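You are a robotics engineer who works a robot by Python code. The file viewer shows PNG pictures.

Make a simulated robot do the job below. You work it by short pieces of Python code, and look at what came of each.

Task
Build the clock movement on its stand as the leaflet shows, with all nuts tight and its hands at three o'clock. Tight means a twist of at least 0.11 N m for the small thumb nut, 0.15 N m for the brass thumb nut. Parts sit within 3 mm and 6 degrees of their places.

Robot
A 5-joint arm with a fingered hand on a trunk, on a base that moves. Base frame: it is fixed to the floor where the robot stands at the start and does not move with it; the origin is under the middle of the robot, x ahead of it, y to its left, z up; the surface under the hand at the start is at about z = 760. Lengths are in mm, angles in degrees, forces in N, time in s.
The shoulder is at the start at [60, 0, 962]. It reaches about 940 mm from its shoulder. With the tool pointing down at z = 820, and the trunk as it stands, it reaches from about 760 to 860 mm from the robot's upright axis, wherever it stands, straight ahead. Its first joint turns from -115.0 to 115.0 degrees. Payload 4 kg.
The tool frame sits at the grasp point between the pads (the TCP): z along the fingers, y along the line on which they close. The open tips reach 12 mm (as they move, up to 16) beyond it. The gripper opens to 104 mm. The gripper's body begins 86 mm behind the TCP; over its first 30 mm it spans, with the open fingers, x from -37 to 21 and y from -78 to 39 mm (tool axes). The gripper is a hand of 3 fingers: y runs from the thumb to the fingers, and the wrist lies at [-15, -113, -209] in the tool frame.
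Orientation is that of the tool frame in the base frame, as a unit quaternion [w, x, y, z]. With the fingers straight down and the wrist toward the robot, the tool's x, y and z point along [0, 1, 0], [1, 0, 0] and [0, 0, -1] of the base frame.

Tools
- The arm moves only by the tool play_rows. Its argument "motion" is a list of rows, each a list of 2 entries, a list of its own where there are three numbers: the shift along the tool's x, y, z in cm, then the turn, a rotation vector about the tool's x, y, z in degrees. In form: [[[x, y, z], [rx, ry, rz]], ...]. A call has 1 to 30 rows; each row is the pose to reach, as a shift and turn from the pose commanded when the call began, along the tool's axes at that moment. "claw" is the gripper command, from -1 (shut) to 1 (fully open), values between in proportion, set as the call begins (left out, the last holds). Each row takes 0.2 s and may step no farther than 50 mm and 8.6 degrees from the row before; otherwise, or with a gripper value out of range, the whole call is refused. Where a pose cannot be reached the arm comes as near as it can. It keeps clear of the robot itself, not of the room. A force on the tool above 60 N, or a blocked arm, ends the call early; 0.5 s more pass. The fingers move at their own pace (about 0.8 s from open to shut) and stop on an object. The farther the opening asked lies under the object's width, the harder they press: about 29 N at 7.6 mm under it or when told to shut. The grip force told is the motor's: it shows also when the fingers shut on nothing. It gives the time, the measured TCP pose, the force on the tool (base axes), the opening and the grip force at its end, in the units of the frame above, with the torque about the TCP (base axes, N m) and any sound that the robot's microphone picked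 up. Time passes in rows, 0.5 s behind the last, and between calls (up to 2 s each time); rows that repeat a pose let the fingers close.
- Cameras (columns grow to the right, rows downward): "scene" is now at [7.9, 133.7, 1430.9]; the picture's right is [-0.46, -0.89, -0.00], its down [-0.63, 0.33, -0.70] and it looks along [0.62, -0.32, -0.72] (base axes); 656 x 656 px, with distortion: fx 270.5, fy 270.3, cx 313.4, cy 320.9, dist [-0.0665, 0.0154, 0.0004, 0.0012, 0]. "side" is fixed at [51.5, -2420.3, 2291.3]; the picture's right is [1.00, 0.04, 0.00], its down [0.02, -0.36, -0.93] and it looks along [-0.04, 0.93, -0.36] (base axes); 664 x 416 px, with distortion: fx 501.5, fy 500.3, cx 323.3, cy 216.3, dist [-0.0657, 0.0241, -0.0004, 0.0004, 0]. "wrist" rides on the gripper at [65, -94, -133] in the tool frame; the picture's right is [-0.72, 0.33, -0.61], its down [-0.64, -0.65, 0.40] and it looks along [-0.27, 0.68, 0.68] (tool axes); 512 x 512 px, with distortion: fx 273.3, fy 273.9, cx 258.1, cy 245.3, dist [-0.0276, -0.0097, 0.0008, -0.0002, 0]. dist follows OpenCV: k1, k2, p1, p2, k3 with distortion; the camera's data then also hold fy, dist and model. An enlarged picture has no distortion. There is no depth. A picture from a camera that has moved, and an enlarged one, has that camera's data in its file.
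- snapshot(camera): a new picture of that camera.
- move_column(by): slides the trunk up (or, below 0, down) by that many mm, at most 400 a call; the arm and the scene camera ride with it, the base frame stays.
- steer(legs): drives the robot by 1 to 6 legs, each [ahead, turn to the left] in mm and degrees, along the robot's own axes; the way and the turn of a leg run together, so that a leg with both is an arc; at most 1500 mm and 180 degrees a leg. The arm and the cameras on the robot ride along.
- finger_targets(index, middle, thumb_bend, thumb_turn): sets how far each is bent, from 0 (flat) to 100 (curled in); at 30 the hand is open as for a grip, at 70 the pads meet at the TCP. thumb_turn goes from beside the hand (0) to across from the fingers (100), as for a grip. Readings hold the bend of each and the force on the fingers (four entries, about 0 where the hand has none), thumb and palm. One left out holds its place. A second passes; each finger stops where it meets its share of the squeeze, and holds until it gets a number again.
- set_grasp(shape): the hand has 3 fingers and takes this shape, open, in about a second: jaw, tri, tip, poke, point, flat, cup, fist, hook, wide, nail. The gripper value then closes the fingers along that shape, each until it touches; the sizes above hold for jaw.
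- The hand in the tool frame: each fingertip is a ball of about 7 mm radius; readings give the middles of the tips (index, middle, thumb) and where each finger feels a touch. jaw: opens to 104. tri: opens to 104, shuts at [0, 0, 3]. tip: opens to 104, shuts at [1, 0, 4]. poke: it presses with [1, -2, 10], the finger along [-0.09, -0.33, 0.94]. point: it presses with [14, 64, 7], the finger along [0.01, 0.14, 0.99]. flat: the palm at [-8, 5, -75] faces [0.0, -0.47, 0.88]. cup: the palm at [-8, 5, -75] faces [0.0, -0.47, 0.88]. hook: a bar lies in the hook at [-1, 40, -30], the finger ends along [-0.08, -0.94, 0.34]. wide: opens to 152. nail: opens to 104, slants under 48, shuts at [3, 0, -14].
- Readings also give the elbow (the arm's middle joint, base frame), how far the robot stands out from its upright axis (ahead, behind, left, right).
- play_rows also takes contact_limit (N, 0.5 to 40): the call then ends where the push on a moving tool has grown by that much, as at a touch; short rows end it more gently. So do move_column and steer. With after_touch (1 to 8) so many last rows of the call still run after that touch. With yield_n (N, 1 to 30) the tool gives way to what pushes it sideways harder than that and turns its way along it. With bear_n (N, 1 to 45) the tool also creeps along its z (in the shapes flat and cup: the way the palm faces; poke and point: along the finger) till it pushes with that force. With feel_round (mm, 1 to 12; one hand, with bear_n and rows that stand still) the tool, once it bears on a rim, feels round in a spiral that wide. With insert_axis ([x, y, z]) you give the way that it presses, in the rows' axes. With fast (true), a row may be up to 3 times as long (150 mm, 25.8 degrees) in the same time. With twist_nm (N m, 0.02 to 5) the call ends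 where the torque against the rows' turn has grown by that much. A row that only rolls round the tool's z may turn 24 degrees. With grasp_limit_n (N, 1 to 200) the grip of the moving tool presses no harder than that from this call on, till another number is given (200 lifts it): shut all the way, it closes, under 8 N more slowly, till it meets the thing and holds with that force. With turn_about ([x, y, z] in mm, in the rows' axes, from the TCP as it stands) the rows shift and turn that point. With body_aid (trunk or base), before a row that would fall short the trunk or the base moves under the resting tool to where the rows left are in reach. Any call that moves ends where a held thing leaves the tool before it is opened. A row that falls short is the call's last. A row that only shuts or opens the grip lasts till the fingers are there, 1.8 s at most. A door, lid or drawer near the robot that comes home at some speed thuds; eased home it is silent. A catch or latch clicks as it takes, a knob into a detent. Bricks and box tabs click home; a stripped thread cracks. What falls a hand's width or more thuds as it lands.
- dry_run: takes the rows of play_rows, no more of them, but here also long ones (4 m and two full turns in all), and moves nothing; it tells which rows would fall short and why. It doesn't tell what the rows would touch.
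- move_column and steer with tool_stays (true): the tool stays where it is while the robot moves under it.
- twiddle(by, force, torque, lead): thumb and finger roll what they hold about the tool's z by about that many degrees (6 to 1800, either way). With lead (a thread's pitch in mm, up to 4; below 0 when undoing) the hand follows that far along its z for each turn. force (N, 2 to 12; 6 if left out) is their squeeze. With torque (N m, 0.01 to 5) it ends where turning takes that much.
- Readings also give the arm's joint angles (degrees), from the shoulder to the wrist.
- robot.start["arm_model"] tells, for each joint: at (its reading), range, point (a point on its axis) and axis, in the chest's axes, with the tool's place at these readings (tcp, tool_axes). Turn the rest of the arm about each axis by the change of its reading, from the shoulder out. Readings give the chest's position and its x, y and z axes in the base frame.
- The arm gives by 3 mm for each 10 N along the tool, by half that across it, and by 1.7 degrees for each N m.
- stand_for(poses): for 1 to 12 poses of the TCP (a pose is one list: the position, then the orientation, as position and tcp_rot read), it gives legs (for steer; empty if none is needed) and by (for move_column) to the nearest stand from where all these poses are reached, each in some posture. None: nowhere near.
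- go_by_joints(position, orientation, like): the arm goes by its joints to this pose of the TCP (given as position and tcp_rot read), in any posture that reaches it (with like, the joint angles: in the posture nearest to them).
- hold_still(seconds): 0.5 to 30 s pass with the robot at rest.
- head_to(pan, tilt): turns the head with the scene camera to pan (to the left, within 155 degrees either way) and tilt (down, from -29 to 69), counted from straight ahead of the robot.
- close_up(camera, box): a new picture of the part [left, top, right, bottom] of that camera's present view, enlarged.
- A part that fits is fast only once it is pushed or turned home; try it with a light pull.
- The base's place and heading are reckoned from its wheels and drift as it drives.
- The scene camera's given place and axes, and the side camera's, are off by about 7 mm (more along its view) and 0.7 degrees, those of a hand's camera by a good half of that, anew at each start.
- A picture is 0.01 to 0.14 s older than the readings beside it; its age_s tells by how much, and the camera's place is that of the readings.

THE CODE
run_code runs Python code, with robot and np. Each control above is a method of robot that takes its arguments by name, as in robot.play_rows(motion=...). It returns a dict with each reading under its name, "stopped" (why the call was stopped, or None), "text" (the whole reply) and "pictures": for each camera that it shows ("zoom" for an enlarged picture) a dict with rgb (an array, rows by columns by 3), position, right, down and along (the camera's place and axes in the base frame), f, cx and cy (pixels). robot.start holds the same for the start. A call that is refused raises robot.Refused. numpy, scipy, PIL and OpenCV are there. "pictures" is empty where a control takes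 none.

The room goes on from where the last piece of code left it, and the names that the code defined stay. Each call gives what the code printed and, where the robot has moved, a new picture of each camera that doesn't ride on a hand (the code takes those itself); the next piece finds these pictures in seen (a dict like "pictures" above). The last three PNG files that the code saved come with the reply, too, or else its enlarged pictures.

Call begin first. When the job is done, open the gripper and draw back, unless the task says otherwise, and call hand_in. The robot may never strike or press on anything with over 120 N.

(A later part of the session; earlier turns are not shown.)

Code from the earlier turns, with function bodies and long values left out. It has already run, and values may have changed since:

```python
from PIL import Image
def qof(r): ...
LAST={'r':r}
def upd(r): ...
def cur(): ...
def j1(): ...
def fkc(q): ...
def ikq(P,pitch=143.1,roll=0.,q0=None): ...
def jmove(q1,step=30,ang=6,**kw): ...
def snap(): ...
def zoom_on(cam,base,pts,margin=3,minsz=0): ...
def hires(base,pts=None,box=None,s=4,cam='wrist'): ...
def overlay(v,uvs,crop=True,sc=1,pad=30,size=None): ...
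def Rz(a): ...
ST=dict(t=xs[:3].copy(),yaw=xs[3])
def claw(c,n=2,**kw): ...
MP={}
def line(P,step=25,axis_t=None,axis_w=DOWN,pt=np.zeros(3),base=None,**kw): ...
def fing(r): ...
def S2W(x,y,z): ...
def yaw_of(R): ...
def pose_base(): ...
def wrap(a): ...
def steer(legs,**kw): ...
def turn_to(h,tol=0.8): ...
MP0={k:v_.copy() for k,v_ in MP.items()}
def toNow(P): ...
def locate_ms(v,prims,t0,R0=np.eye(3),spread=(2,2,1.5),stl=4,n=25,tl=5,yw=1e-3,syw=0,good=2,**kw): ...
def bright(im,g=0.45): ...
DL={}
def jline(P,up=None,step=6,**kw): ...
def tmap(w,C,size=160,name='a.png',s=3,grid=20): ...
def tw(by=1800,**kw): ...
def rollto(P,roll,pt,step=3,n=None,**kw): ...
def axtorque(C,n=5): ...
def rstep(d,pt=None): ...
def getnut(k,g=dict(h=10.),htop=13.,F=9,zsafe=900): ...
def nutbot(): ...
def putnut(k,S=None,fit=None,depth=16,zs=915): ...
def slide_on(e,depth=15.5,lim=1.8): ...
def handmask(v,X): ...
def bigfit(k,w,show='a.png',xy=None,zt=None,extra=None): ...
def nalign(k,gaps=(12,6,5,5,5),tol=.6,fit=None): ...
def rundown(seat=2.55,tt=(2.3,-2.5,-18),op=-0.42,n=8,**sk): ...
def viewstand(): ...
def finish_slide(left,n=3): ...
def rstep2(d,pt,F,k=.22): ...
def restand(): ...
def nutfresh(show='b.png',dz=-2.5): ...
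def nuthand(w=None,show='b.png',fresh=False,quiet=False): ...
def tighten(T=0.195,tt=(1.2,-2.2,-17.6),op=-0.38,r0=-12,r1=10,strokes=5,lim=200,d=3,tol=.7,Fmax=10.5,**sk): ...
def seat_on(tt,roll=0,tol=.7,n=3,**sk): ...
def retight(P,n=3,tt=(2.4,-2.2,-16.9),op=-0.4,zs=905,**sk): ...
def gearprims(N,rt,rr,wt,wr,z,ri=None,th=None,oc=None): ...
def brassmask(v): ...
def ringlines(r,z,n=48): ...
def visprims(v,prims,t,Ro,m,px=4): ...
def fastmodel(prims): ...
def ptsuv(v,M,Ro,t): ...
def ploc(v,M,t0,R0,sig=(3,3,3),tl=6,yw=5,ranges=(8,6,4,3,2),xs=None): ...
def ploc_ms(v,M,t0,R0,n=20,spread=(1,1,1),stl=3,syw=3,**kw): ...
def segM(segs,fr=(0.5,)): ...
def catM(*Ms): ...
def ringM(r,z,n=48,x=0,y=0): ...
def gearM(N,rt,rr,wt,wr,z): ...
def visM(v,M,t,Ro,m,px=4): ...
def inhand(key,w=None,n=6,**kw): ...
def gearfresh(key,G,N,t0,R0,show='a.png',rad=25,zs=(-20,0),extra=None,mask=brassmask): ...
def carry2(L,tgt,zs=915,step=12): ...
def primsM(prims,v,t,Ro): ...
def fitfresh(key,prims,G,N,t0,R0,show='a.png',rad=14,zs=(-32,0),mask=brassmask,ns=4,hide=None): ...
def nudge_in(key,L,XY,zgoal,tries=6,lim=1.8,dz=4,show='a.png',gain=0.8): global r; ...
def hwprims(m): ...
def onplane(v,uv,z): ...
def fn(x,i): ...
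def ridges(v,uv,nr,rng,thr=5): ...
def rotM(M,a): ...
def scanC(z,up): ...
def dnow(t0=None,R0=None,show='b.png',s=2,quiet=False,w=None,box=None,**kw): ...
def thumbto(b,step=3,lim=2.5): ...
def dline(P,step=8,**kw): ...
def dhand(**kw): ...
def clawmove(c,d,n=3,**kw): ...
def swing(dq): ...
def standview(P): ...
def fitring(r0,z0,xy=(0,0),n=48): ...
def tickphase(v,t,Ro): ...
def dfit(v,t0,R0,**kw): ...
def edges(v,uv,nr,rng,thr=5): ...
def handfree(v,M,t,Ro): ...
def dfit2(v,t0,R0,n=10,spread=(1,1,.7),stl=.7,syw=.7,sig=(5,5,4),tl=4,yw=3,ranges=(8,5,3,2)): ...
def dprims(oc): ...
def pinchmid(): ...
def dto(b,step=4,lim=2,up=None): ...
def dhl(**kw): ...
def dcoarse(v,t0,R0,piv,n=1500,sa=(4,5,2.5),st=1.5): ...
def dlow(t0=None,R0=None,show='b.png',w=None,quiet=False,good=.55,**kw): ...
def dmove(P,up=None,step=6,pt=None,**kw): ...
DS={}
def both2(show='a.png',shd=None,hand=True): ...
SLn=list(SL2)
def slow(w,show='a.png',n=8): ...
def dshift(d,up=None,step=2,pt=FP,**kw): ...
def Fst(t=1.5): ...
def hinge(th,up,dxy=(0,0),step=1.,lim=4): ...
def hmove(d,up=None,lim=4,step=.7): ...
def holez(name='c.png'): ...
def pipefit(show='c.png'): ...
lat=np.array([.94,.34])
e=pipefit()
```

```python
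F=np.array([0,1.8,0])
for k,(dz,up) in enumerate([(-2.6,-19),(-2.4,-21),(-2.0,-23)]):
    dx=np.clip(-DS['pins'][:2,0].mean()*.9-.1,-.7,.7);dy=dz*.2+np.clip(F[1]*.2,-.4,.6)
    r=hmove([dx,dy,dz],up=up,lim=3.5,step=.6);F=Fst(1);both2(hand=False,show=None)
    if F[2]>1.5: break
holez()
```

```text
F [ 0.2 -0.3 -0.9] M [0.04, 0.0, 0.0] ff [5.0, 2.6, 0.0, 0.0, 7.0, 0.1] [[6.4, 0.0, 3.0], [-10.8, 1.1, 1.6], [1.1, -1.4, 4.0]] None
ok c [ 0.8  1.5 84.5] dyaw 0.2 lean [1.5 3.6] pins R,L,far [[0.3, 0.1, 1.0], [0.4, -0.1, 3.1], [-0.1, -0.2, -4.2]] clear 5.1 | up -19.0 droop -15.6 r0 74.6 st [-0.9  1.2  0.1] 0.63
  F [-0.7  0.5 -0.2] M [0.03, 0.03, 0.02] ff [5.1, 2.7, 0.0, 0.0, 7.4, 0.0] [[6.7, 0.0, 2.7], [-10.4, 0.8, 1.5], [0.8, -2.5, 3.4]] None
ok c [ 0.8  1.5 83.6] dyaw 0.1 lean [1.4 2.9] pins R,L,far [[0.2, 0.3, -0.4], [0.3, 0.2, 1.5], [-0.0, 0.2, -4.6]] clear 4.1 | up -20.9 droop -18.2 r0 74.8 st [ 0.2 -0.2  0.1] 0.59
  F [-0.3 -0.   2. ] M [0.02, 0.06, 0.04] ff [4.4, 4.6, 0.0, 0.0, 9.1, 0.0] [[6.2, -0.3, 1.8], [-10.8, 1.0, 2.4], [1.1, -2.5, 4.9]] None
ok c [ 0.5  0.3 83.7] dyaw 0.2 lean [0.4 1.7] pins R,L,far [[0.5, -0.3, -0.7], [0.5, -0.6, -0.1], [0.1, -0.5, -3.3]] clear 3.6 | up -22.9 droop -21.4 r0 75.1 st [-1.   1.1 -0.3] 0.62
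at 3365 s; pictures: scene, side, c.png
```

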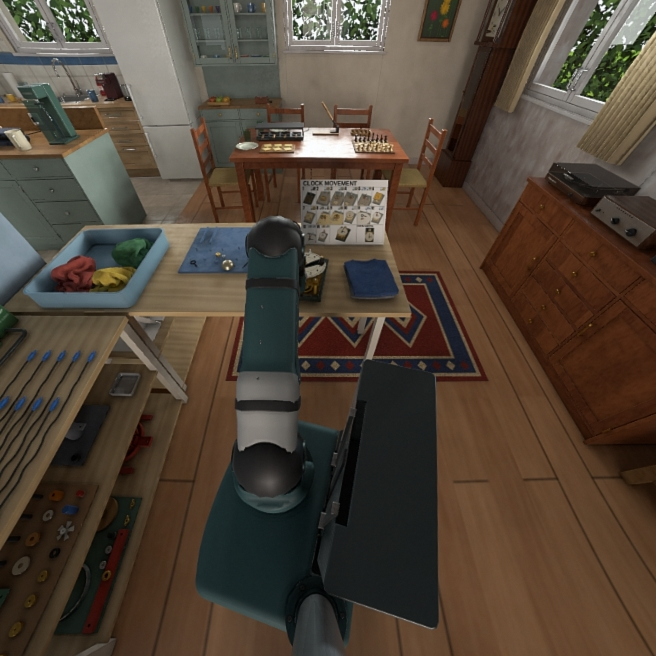

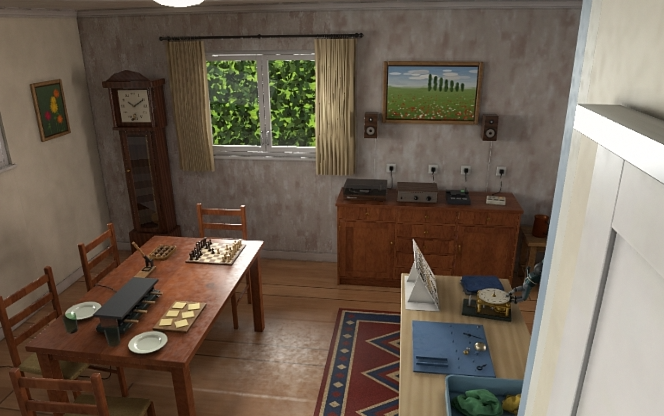

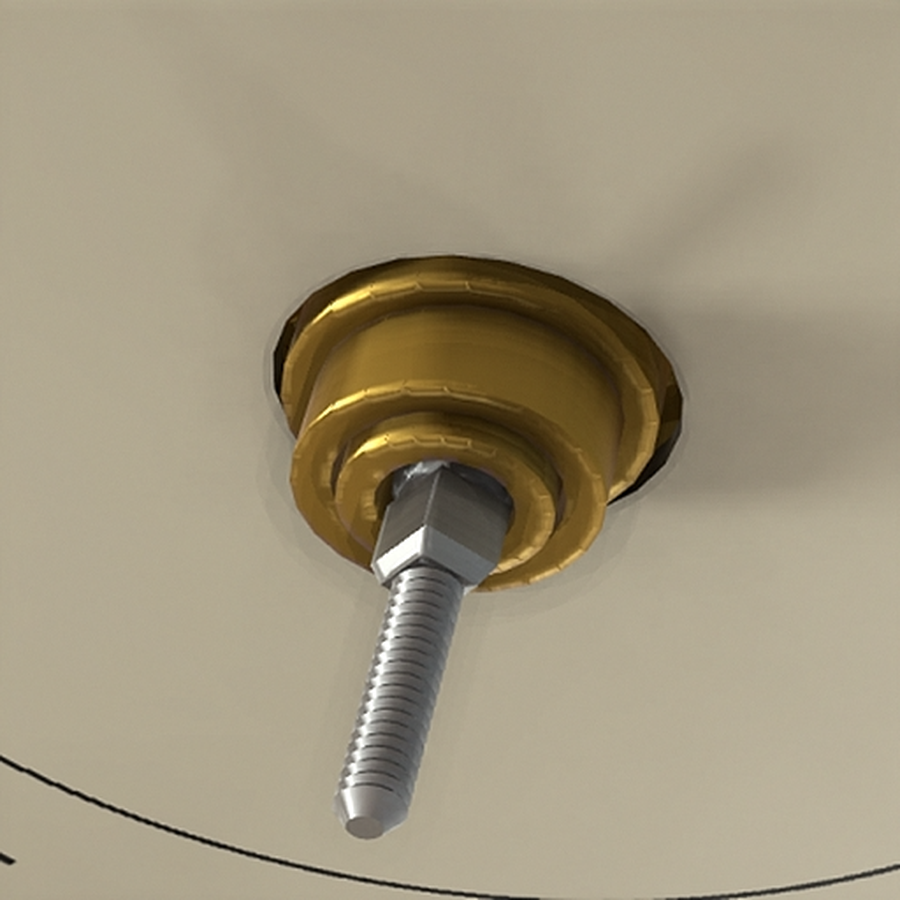

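```python
for d_ in ([-0.9,0,0],[-0.5,-0.2,-1.0]):
    r=hmove(d_,up=-24,lim=4,step=.4);F=Fst(1);both2(hand=False,show=None)
```

```text
F [-0.1 -0.  -0.7] M [-0.02, 0.0, 0.0] ff [3.8, 2.0, 0.0, 0.1, 5.2, 0.0] [[5.8, -0.6, 1.8], [-11.5, 2.2, 2.7], [0.8, -1.8, 4.0]] None
ok c [-0.   0.2 83.6] dyaw -0.1 lean [0.2 1.7] pins R,L,far [[-0.2, -0.6, -0.6], [-0.2, -0.4, -0.3], [0.0, -0.6, -3.4]] clear 6.0 | up -24.1 droop -22.6 r0 75.5 st [-0.6  0.4 -1.6] 0.62
  F [0.5 1.6 0.3] M [0.01, 0.0, 0.0] ff [3.8, 2.0, 0.1, 0.1, 5.0, 0.1] [[6.3, -0.3, 1.8], [-11.5, 2.1, 2.0], [1.1, -1.4, 4.3]] None
ok c [-0.4  2.1 79. ] dyaw 0.1 lean [0.1 1.6] pins R,L,far [[-0.4, 1.4, -5.2], [-0.4, 1.3, -5.1], [-0.6, 1.3, -7.9]] clear 1.0 | up -24.1 droop -22.5 r0 75.6 st [1.4 0.9 3.4] 0.58
at 3368 s; pictures: scene, side, 5251_zoom.png, 5252_zoom.png, 5253_zoom.png
```

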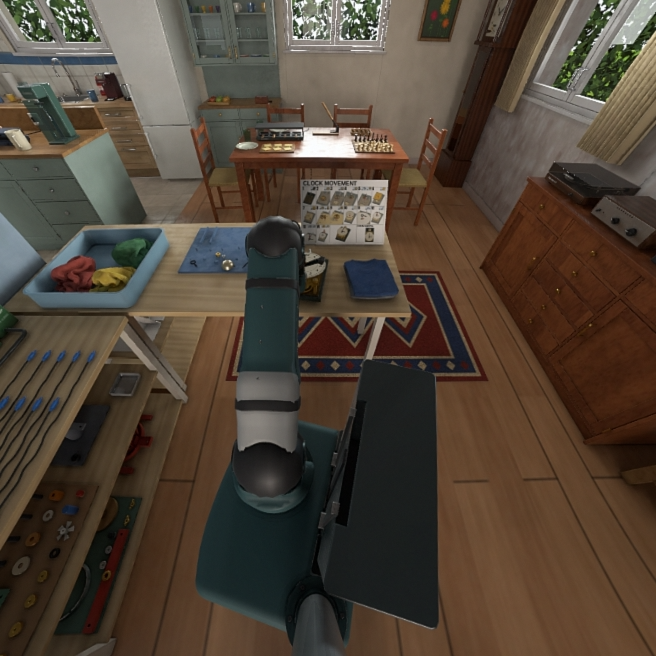

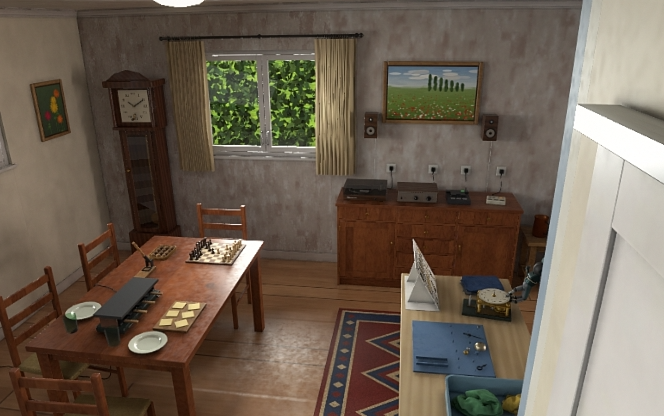

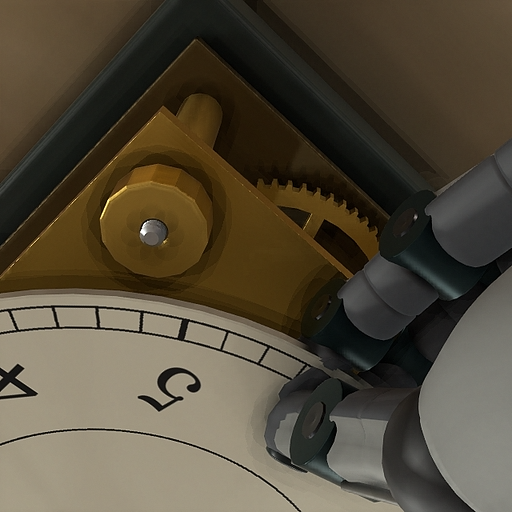

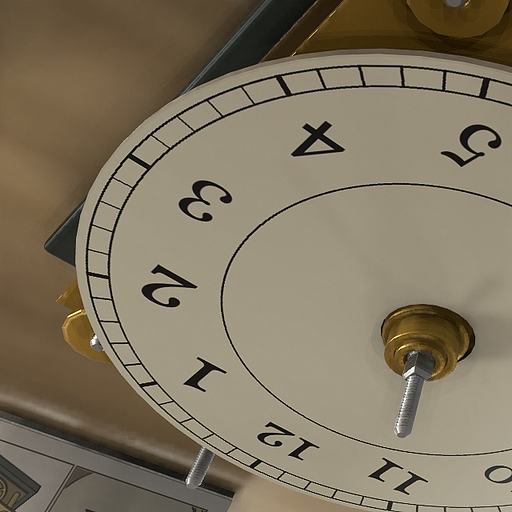

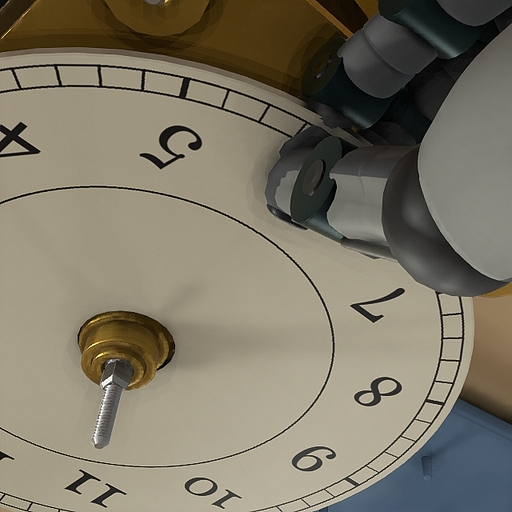

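```python
def dtilt():
    dlow(show=None,quiet=True);n_=Rz(ST['yaw']).T@DL['R'][:,2];l=np.degrees(np.arcsin(n_[:2]));print('  lean',l.round(1),'z %.1f'%DL['t'][2],'yaw %.1f'%wrap(yaw_of(DL['R'])-ST['yaw']),'r0 %.1f'%-DL['B'][:2,1].mean());return l
DS['Rs']=Rz(ST['yaw'])
for k in range(4):
    r=hmove([np.clip(F[0]*.5,-.4,.4),np.clip(F[1]*.25,-.4,.4),-1.0],up=-25,lim=3.5,step=.4);F=Fst(1);l=dtilt()
    if F[2]>2 or l[1]<.25: break
```

```text
F [ 0.2 -0.7  1.2] M [0.03, -0.01, -0.02] ff [4.0, 3.5, 0.0, 0.0, 6.0, 0.0] [[5.8, -0.4, 2.3], [-11.2, 1.4, 2.0], [-0.4, -2.0, 4.5]] None
  lean [0.4 0.9] z 867.5 yaw -0.3 r0 75.5
  F [ 1.  -0.3  2.6] M [-0.05, -0.03, -0.02] ff [3.7, 6.0, 0.0, 0.0, 6.6, 0.0] [[6.3, -0.1, 1.9], [-11.0, 0.6, 2.0], [-0.3, -2.1, 4.4]] None
  lean [0.  0.8] z 867.7 yaw -0.4 r0 75.7
at 3372 s; pictures: scene, side, 5270_zoom.png, 5271_zoom.png, 5272_zoom.png
```

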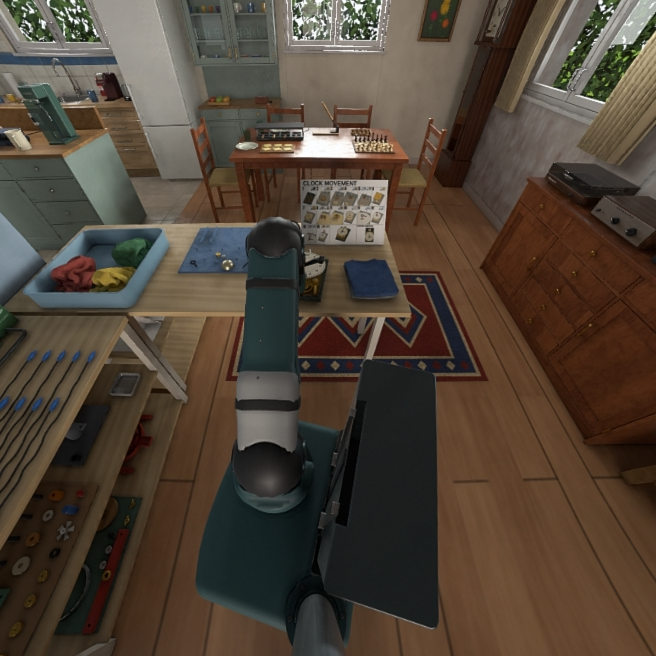

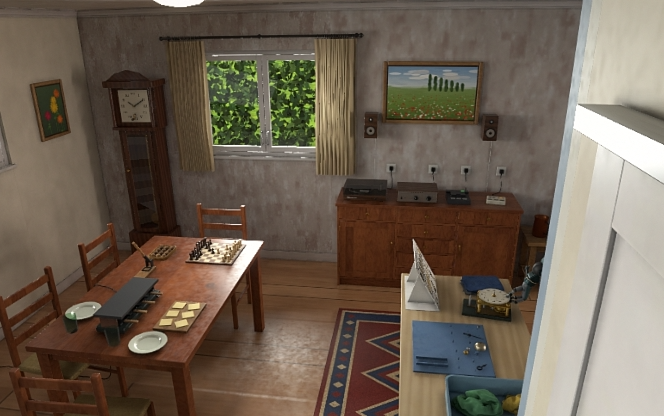

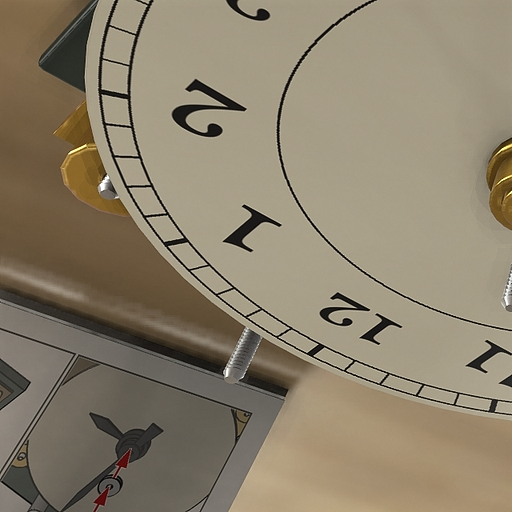

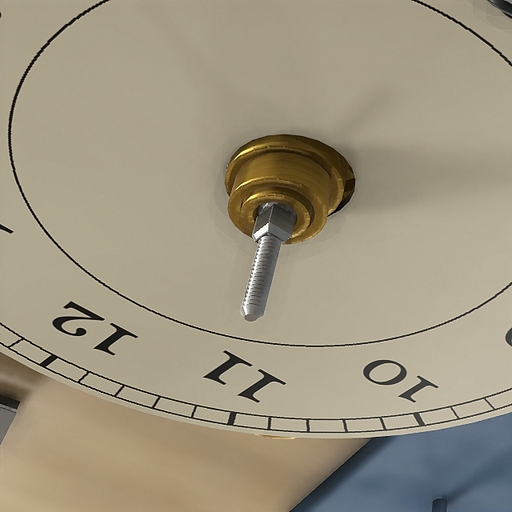

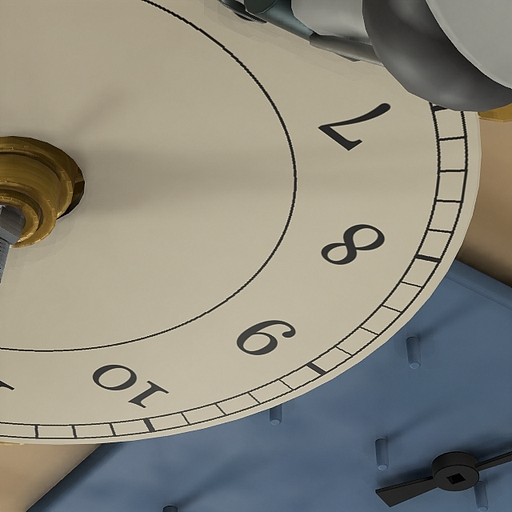

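```python
r=clawmove(-0.87,[0,0,1.0],4);F=Fst(1);fing(LAST['r']);l=dtilt()
for k in range(4):
    r=hmove([0,-3,-0.3 if F[2]<1.5 else 0.3],lim=5,step=1);F=Fst(.6);l=dtilt()
```

```text
F [1.6 0.7 6.6] M [-0.09, -0.05, 0.0] ff [0.5, 7.0, 0.0, 0.1, 0.0, 0.0] [[5.5, 1.8, 1.0], [-10.3, 29.3, -2.1], None] None
  w 5.3 gf 0.1 ff [0.5, 7.0, 0.0, 0.1, 0.0, 0.0] tips [[6.0, 7.8, 3.1], [-10.8, 7.8, 2.9], [-0.1, -8.5, 2.0]] F [-0.5, 1.7, 6.6] M [-0.09, -0.05, 0.0] [('touch', [[5.5, 1.8, 1.0], [-10.3, 29.3, -2.1], None])]
  lean [-1.9  0.9] z 868.0 yaw -0.2 r0 77.6
  F [ 0.1 -3.2  3.7] M [-0.05, -0.16, 0.03] ff [0.3, 5.6, 0.1, 0.1, 0.0, 0.0] [None, [-10.9, 27.5, 1.6], None] None
  lean [-1.1  0.7] z 866.2 yaw -0.4 r0 80.9
  F [ 0.9 -0.9 -1.2] M [0.01, 0.0, 0.03] ff [0.0, 1.1, 0.0, 0.0, 0.1, 0.1] [None, [-12.1, 4.1, 1.2], None] None
  lean [-0.   0.1] z 866.4 yaw -0.1 r0 82.9
  F [-0.7  0.4 -0.8] M [0.0, 0.01, 0.01] ff [0.1, 0.6, 0.0, 0.0, 0.0, 0.1] [None, [-11.9, 2.8, 2.2], None] None
  lean [0.6 0.3] z 866.2 yaw -0.2 r0 84.6
  F [ 0.1 -0.3  0.4] M [-0.02, 0.01, 0.0] ff [0.1, 0.1, 0.0, 0.0, 0.0, 0.1] None None
  lean [-0.  0.] z 866.7 yaw -0.1 r0 88.2
at 3382 s; pictures: scene, side, 5316_zoom.png, 5317_zoom.png, 5318_zoom.png
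```

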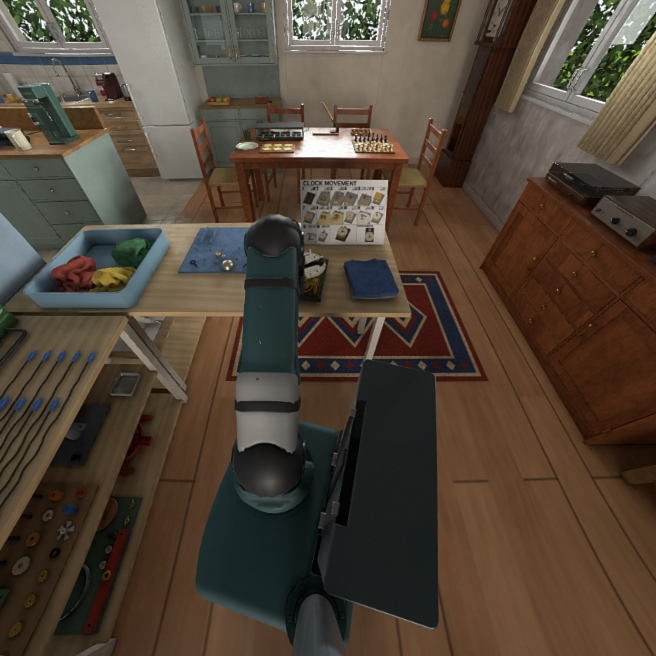

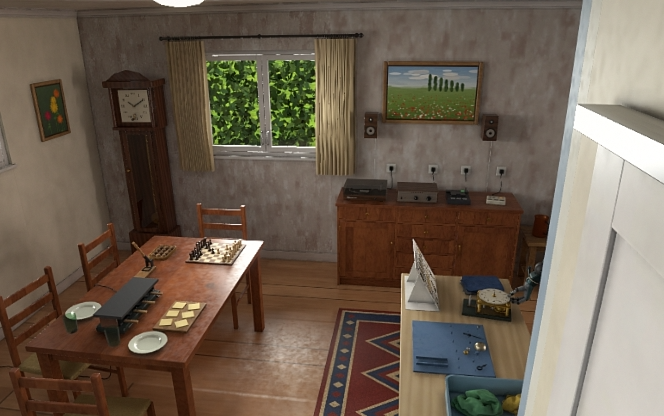

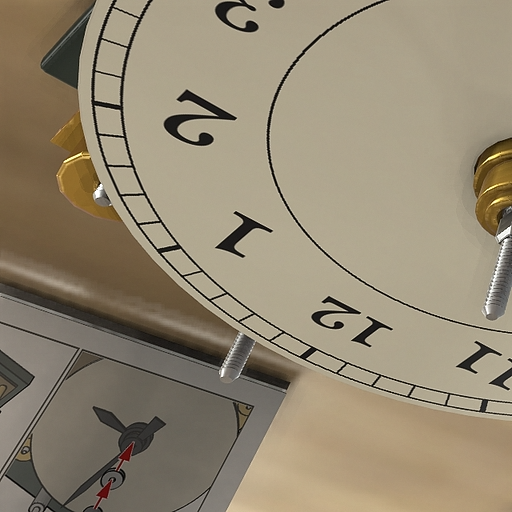

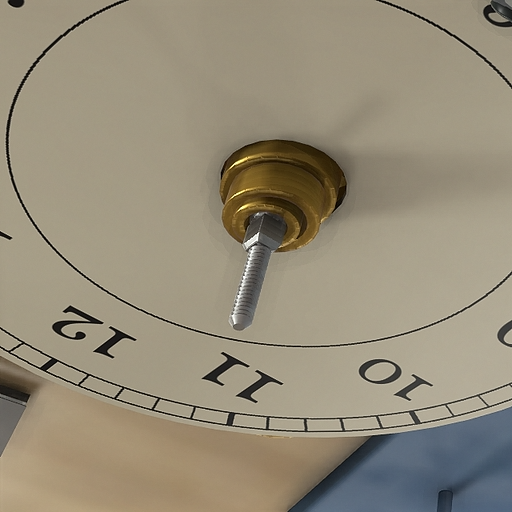

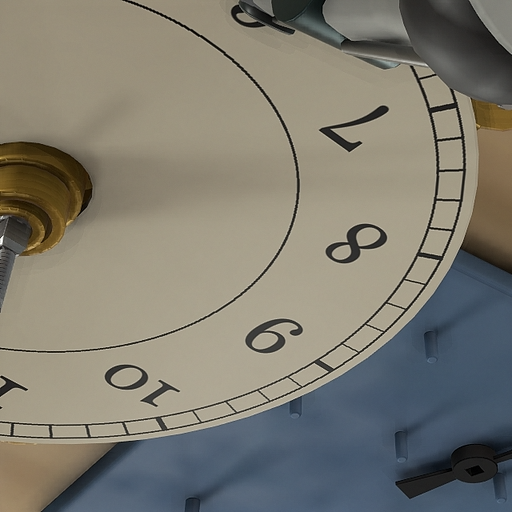

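```python
r=hmove([0,-25,0],lim=4,step=3);r=hmove([0,-25,0],up=10,lim=4,step=3)
SL2=SLn+[('cyl',0,0.5,1.95,97,107,6)];SL2=[q for q in SL2 if q[0]!='circ']
both2(hand=False)
w=DL['w'];v=hires(w,[S2W(a,-45,z) for a in(-50,50) for z in(55,85)],s=6);Image.fromarray(v['rgb']).rotate(180).save('b.png')
```

```text
ok c [-1.5  1.2 81. ] dyaw 0.0 lean [-0.1 -0.1] pins R,L,far [[-1.5, 1.3, -4.5], [-1.5, 1.2, -4.6], [-1.5, 1.2, -4.3]] clear 40.1 | up 9.8 droop 9.7 r0 133.6 st [1.  0.7 0.9] 0.63
at 3392 s; pictures: scene, side, a.png, b.png
```

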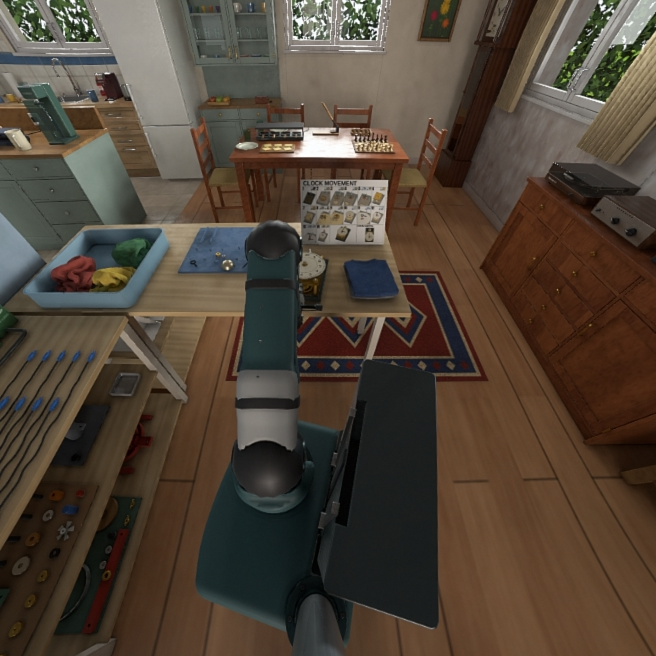

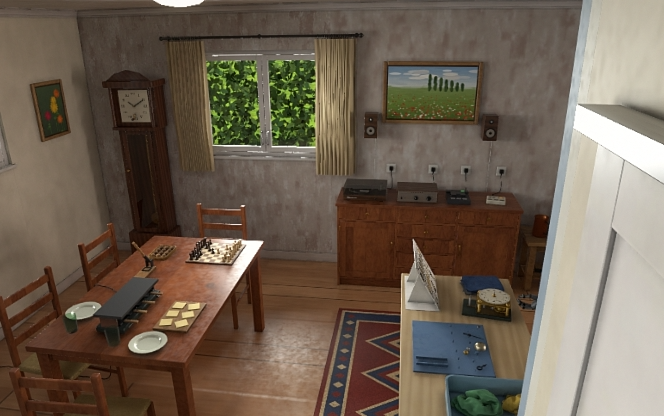

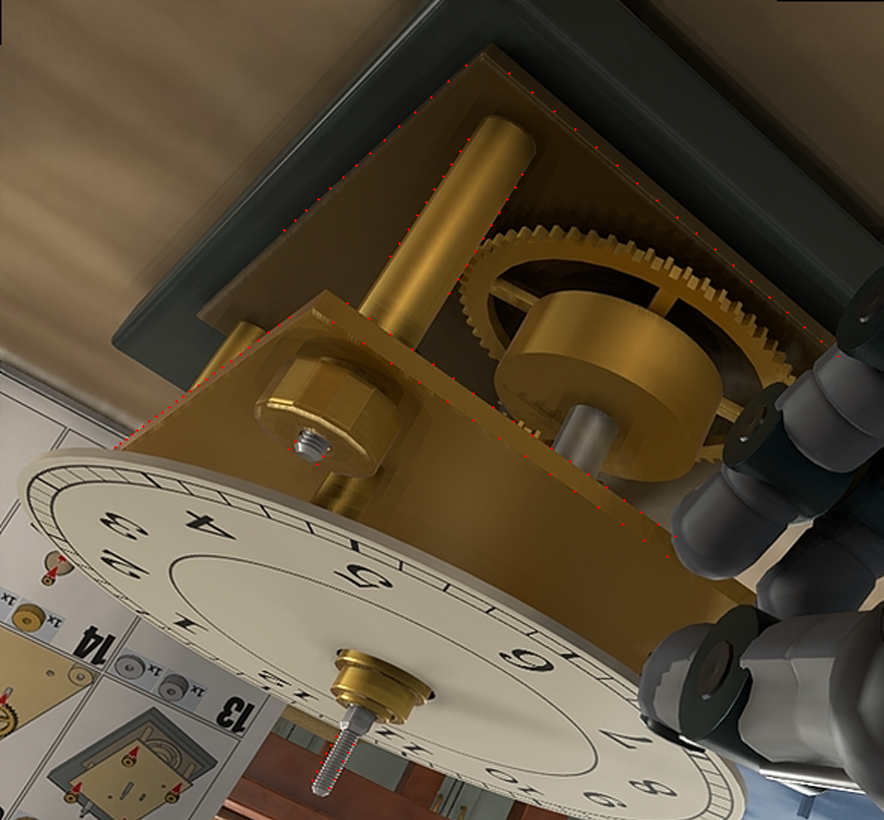

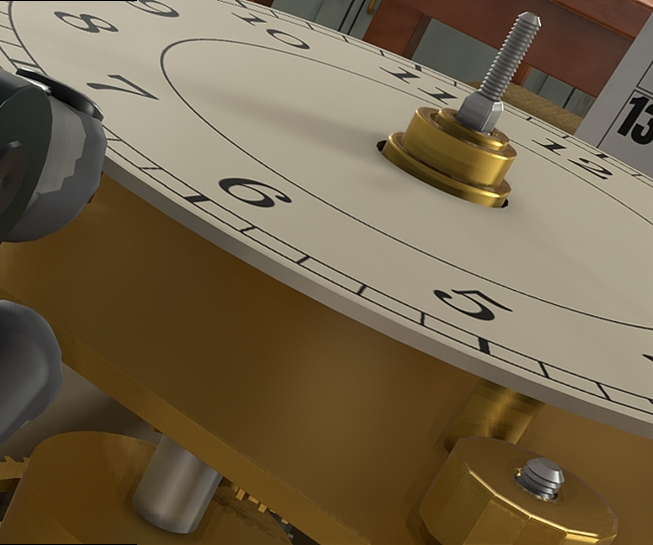

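```python
J=j1();u=(ST['t'][:2]-J[:2]);u/=np.linalg.norm(u)
r=jline(np.r_[J[:2]+u*600,900],up=5,step=10);r=jline(np.r_[J[:2]+u*590,1000],step=15)
q0=qof(LAST['r']);q1=ikq(np.r_[J[:2]+u*580,1020],q0=np.array([q0[0],18,110,14,0]))
print([ (fkc(q0+(q1-q0)*s_)[0]).round(0).tolist() for s_ in np.linspace(0,1,6)])
r=jmove(q1);print(qof(LAST['r']).round(1));r=claw(-0.5,3,grasp_limit_n=200)
def viewdial(z=1010,back=70,side=25):
    d=ST['t'][:2]-j1()[:2];d/=np.linalg.norm(d);n=np.array([d[1],-d[0]]);p,R=cur()
    if p[2]<z-30: line([p[0],p[1],z],step=15)
    back=min(back,np.linalg.norm(ST['t'][:2]-j1()[:2])-425);line([*(ST['t'][:2]-back*d+side*n),z],step=25)
ZD=81.6
def setstand(moveMP=True):
    t=DL['t']-[0,0,ZD];y=yaw_of(DL['R']);print('stand',t.round(1),'%.2f'%y,'shift',(t-ST['t']).round(1),'%.2f'%wrap(y-ST['yaw']));ST.update(t=t,yaw=y)
    if moveMP:
        for k in MP0: MP[k]=toNow(MP0[k])
viewdial();dnow(S2W(0,0,ZD),Rz(ST['yaw']),n=20,stl=.3,tl=1,show='a.png');setstand()
w=snap();v=hires(w,[S2W(a,b,z) for a in(-80,80) for b in(-100,135) for z in(50,100)],s=3);Image.fromarray(v['rgb']).save('b.png')
```

```text
[[1142.0, 27.0, 999.0], [1136.0, 49.0, 992.0], [1139.0, 59.0, 985.0], [1146.0, 55.0, 985.0], [1151.0, 41.0, 996.0], [1149.0, 25.0, 1020.0]]
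[ 79.5  21.2 103.9  18.1   0.1]
dial [952.4  31.4 866.4] yaw 81.4 tilt [0.2 0. ] 0.934 tips [[26.1, -47.8, 138.8], [43.7, -46.6, 138.9], [34.8, -87.6, 139.7]]
stand [952.4  31.4 784.8] 81.41 shift [-1.5 -1.6 -1. ] -0.25
at 3406 s; pictures: scene, side, a.png, b.png
```

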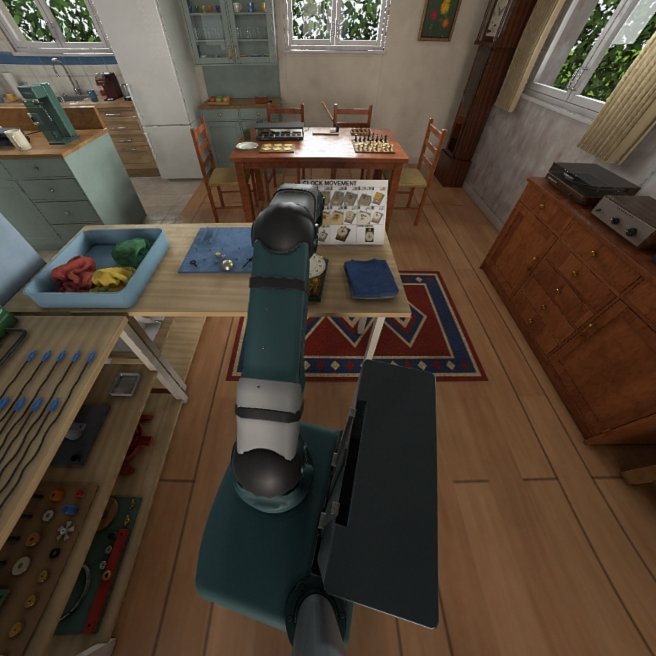

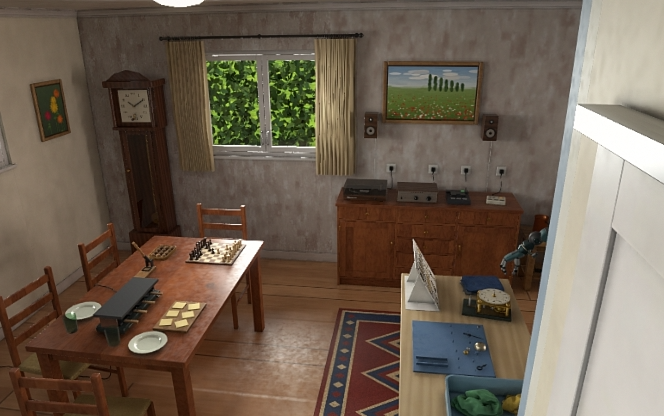

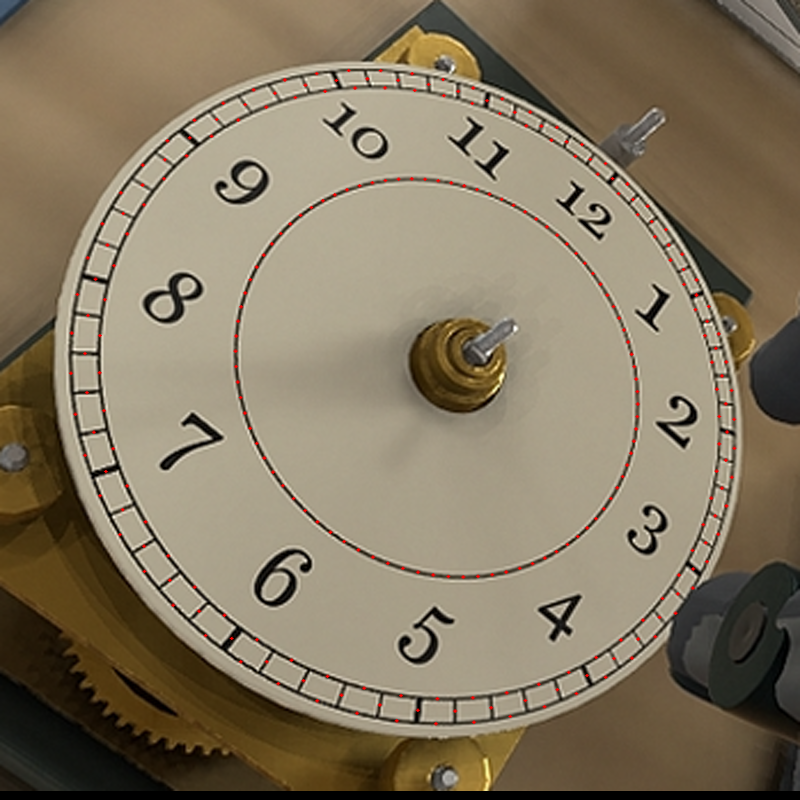

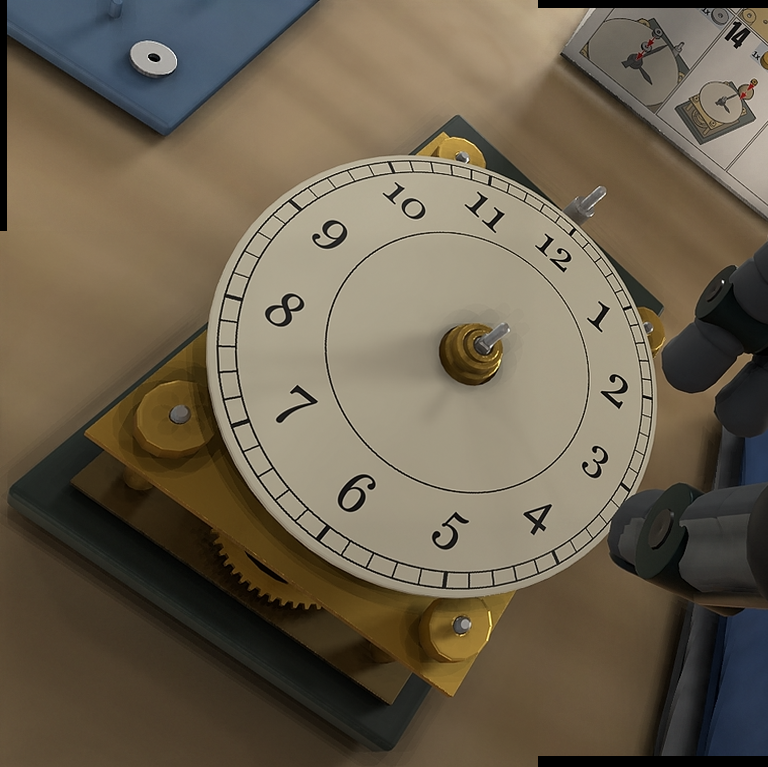

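```python
def armto(az,rad=480,z=1010):
    J=j1();q0=qof(LAST['r']);h=pose_base()[2];P=np.r_[J[0]+rad*np.cos(np.radians(az)),J[1]+rad*np.sin(np.radians(az)),z]
    q1=ikq(P,q0=np.array([-wrap(az-h),15,120,8,0]));return jmove(q1,step=40)
armto(200);turn_to(212.5,1.5);print(cur()[0]);armto(195);r=steer([[400,0]]);print(pose_base(),cur()[0]);armto(205);turn_to(180,1.5);print(pose_base(),j1(),cur()[0])
r=upd(robot.head_to(pan=-5,tilt=55))
viewdial();dnow(S2W(0,0,ZD),Rz(ST['yaw']),n=60,spread=(8,8,1),stl=.3,syw=1.5,tl=1,sig=(20,20,4),ranges=(14,9,5,3,2),show='a.png')
```

```text
[1248.6  219.6 1007.1]
[1405.5 -142.7 -147.3] [ 885.6 -310.  1009.5]
[1403.  -146.5 -179.1] [1337.7  -148.57 1097.3 ] [ 860.6  -96.1 1011.1]
dial [952.9  10.4 865.1] yaw 83.8 tilt [-0.  0.] 0.979 tips [[45.4, 14.1, 139.2], [61.6, 7.1, 139.2], [34.8, -25.2, 139.8]]
at 3423 s; pictures: scene, side, a.png
```

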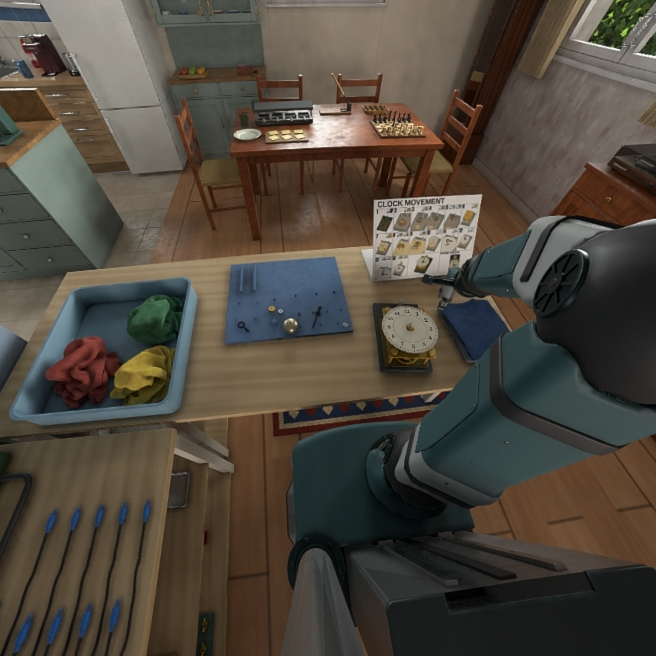

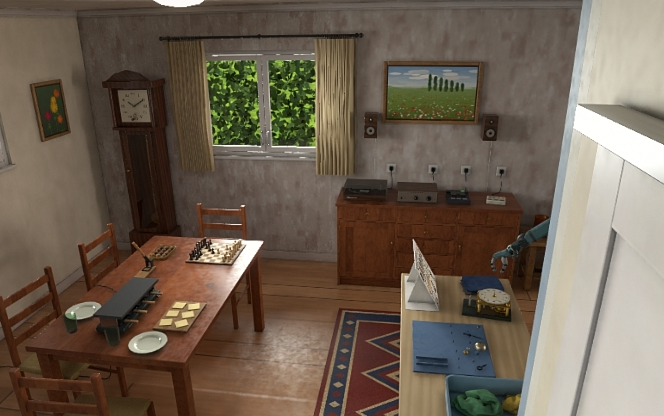

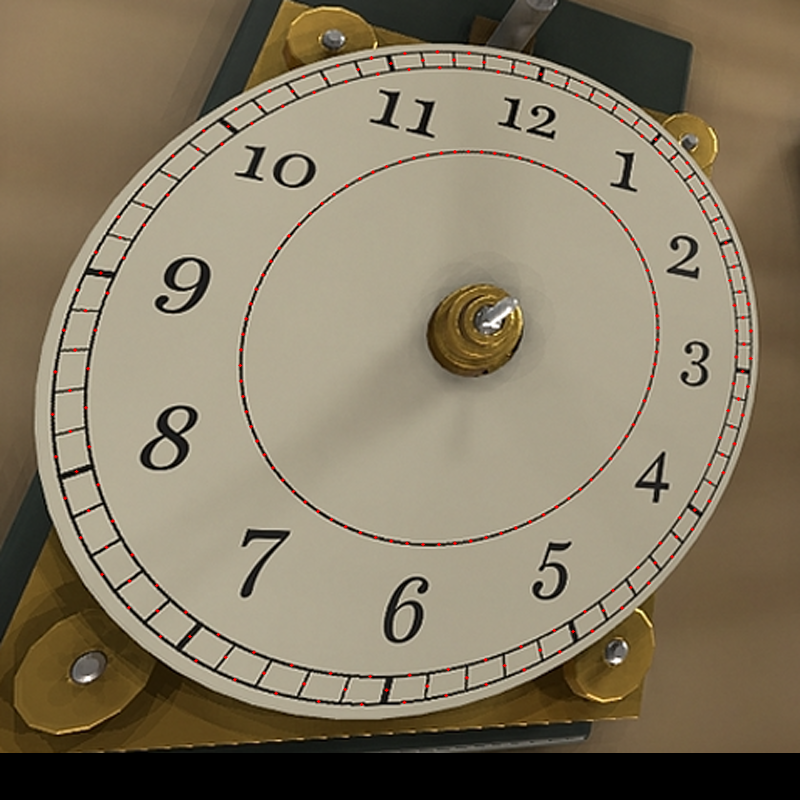

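```python
setstand()
MP['hourhand']=ST['t']+Rz(ST['yaw']-82.6)@(np.array([826.5,-517.5,772])-[950.1,19.7,785.5]);MP['hourhand'][2]=772;print(MP['hourhand'],MP['minhand'])
def lookover(P,z=850,back=-60,side=55):
    d=P[:2]-j1()[:2];d/=np.linalg.norm(d);n=np.array([d[1],-d[0]]);line([*(P[:2]-back*d+side*n),z],step=20)
line([850,-200,960],step=25)
Hh=MP['hourhand']+[15,14,0];lookover(Hh,z=830);w=snap();tmap(w,[Hh[0],Hh[1],771],size=110,name='a.png',s=5,grid=10);WH1=w;VH1=hires(w,[Hh+[a,b,0] for a in(-40,40) for b in(-40,40)],s=6)
lookover(Hh,z=815,back=25,side=-5);w=snap();VH2=hires(w,[Hh+[a,b,0] for a in(-40,40) for b in(-40,40)],s=6);Image.fromarray(bright(VH2['rgb'],.6)).save('b.png')
```

```text
stand [952.9  10.4 783.5] 83.84 shift [  0.5 -21.   -1.2] 2.43
[ 840.93 -529.4   772.  ] [ 810.07 -259.29  771.31]
at 3431 s; pictures: scene, side, a.png, b.png
```

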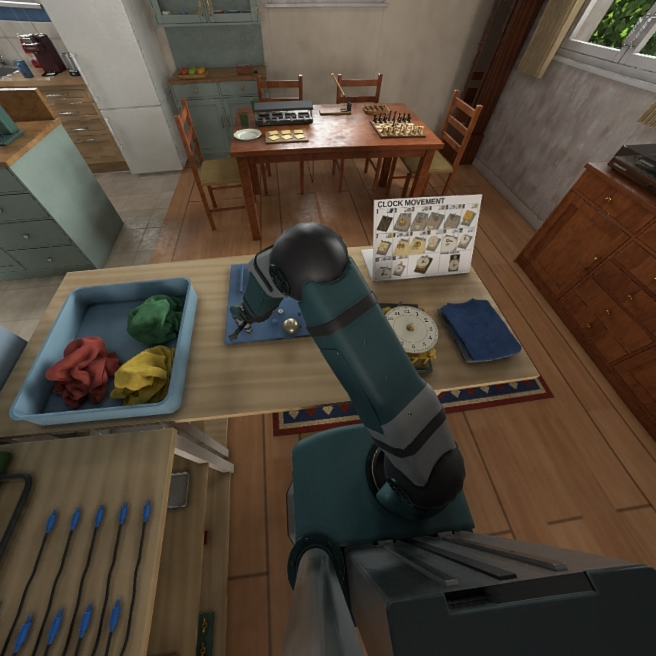

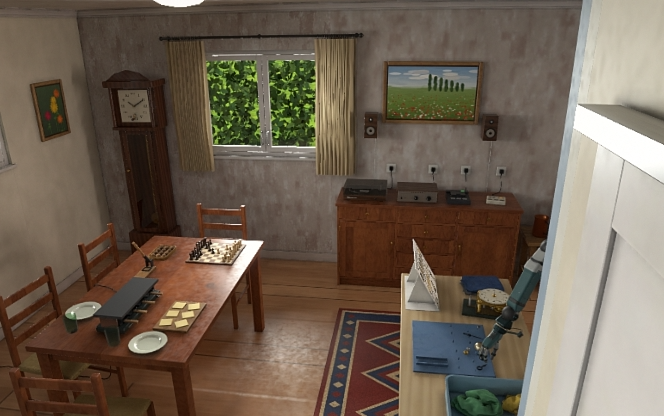

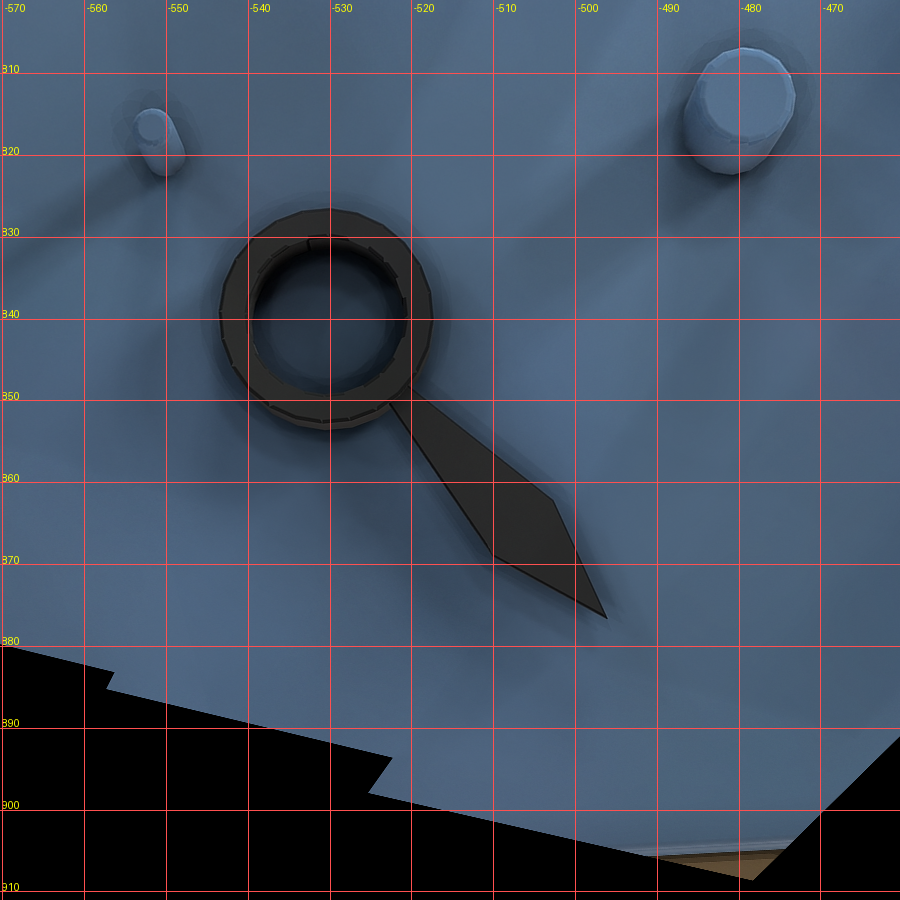

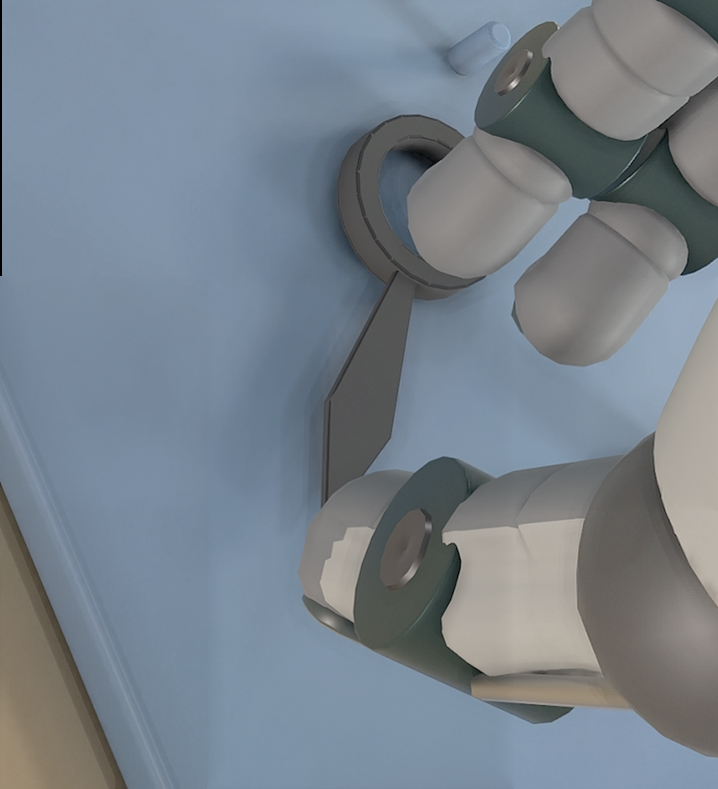

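```python
Hm=MP['minhand']+[20,-8,0]
p,R=cur();line([p[0],p[1],860],step=15);lookover(Hm,z=850);w=snap();tmap(w,[Hm[0],Hm[1],771],size=150,name='a.png',s=5,grid=10);VM1=hires(w,[Hm+[a,b,0] for a in(-55,55) for b in(-35,35)],s=6)
lookover(Hm,z=815,back=10,side=-45);w=snap();VM2=hires(w,[Hm+[a,b,0] for a in(-55,55) for b in(-35,35)],s=6);Image.fromarray(bright(VM2['rgb'],.6)).save('b.png')
lookover(Hm,z=815,back=-20,side=75);w=snap();VM3=hires(w,[Hm+[a,b,0] for a in(-55,55) for b in(-35,35)],s=6);Image.fromarray(bright(VM3['rgb'],.6)).save('c.png')
```

```text
at 3439 s; pictures: scene, side, a.png, b.png, c.png
```

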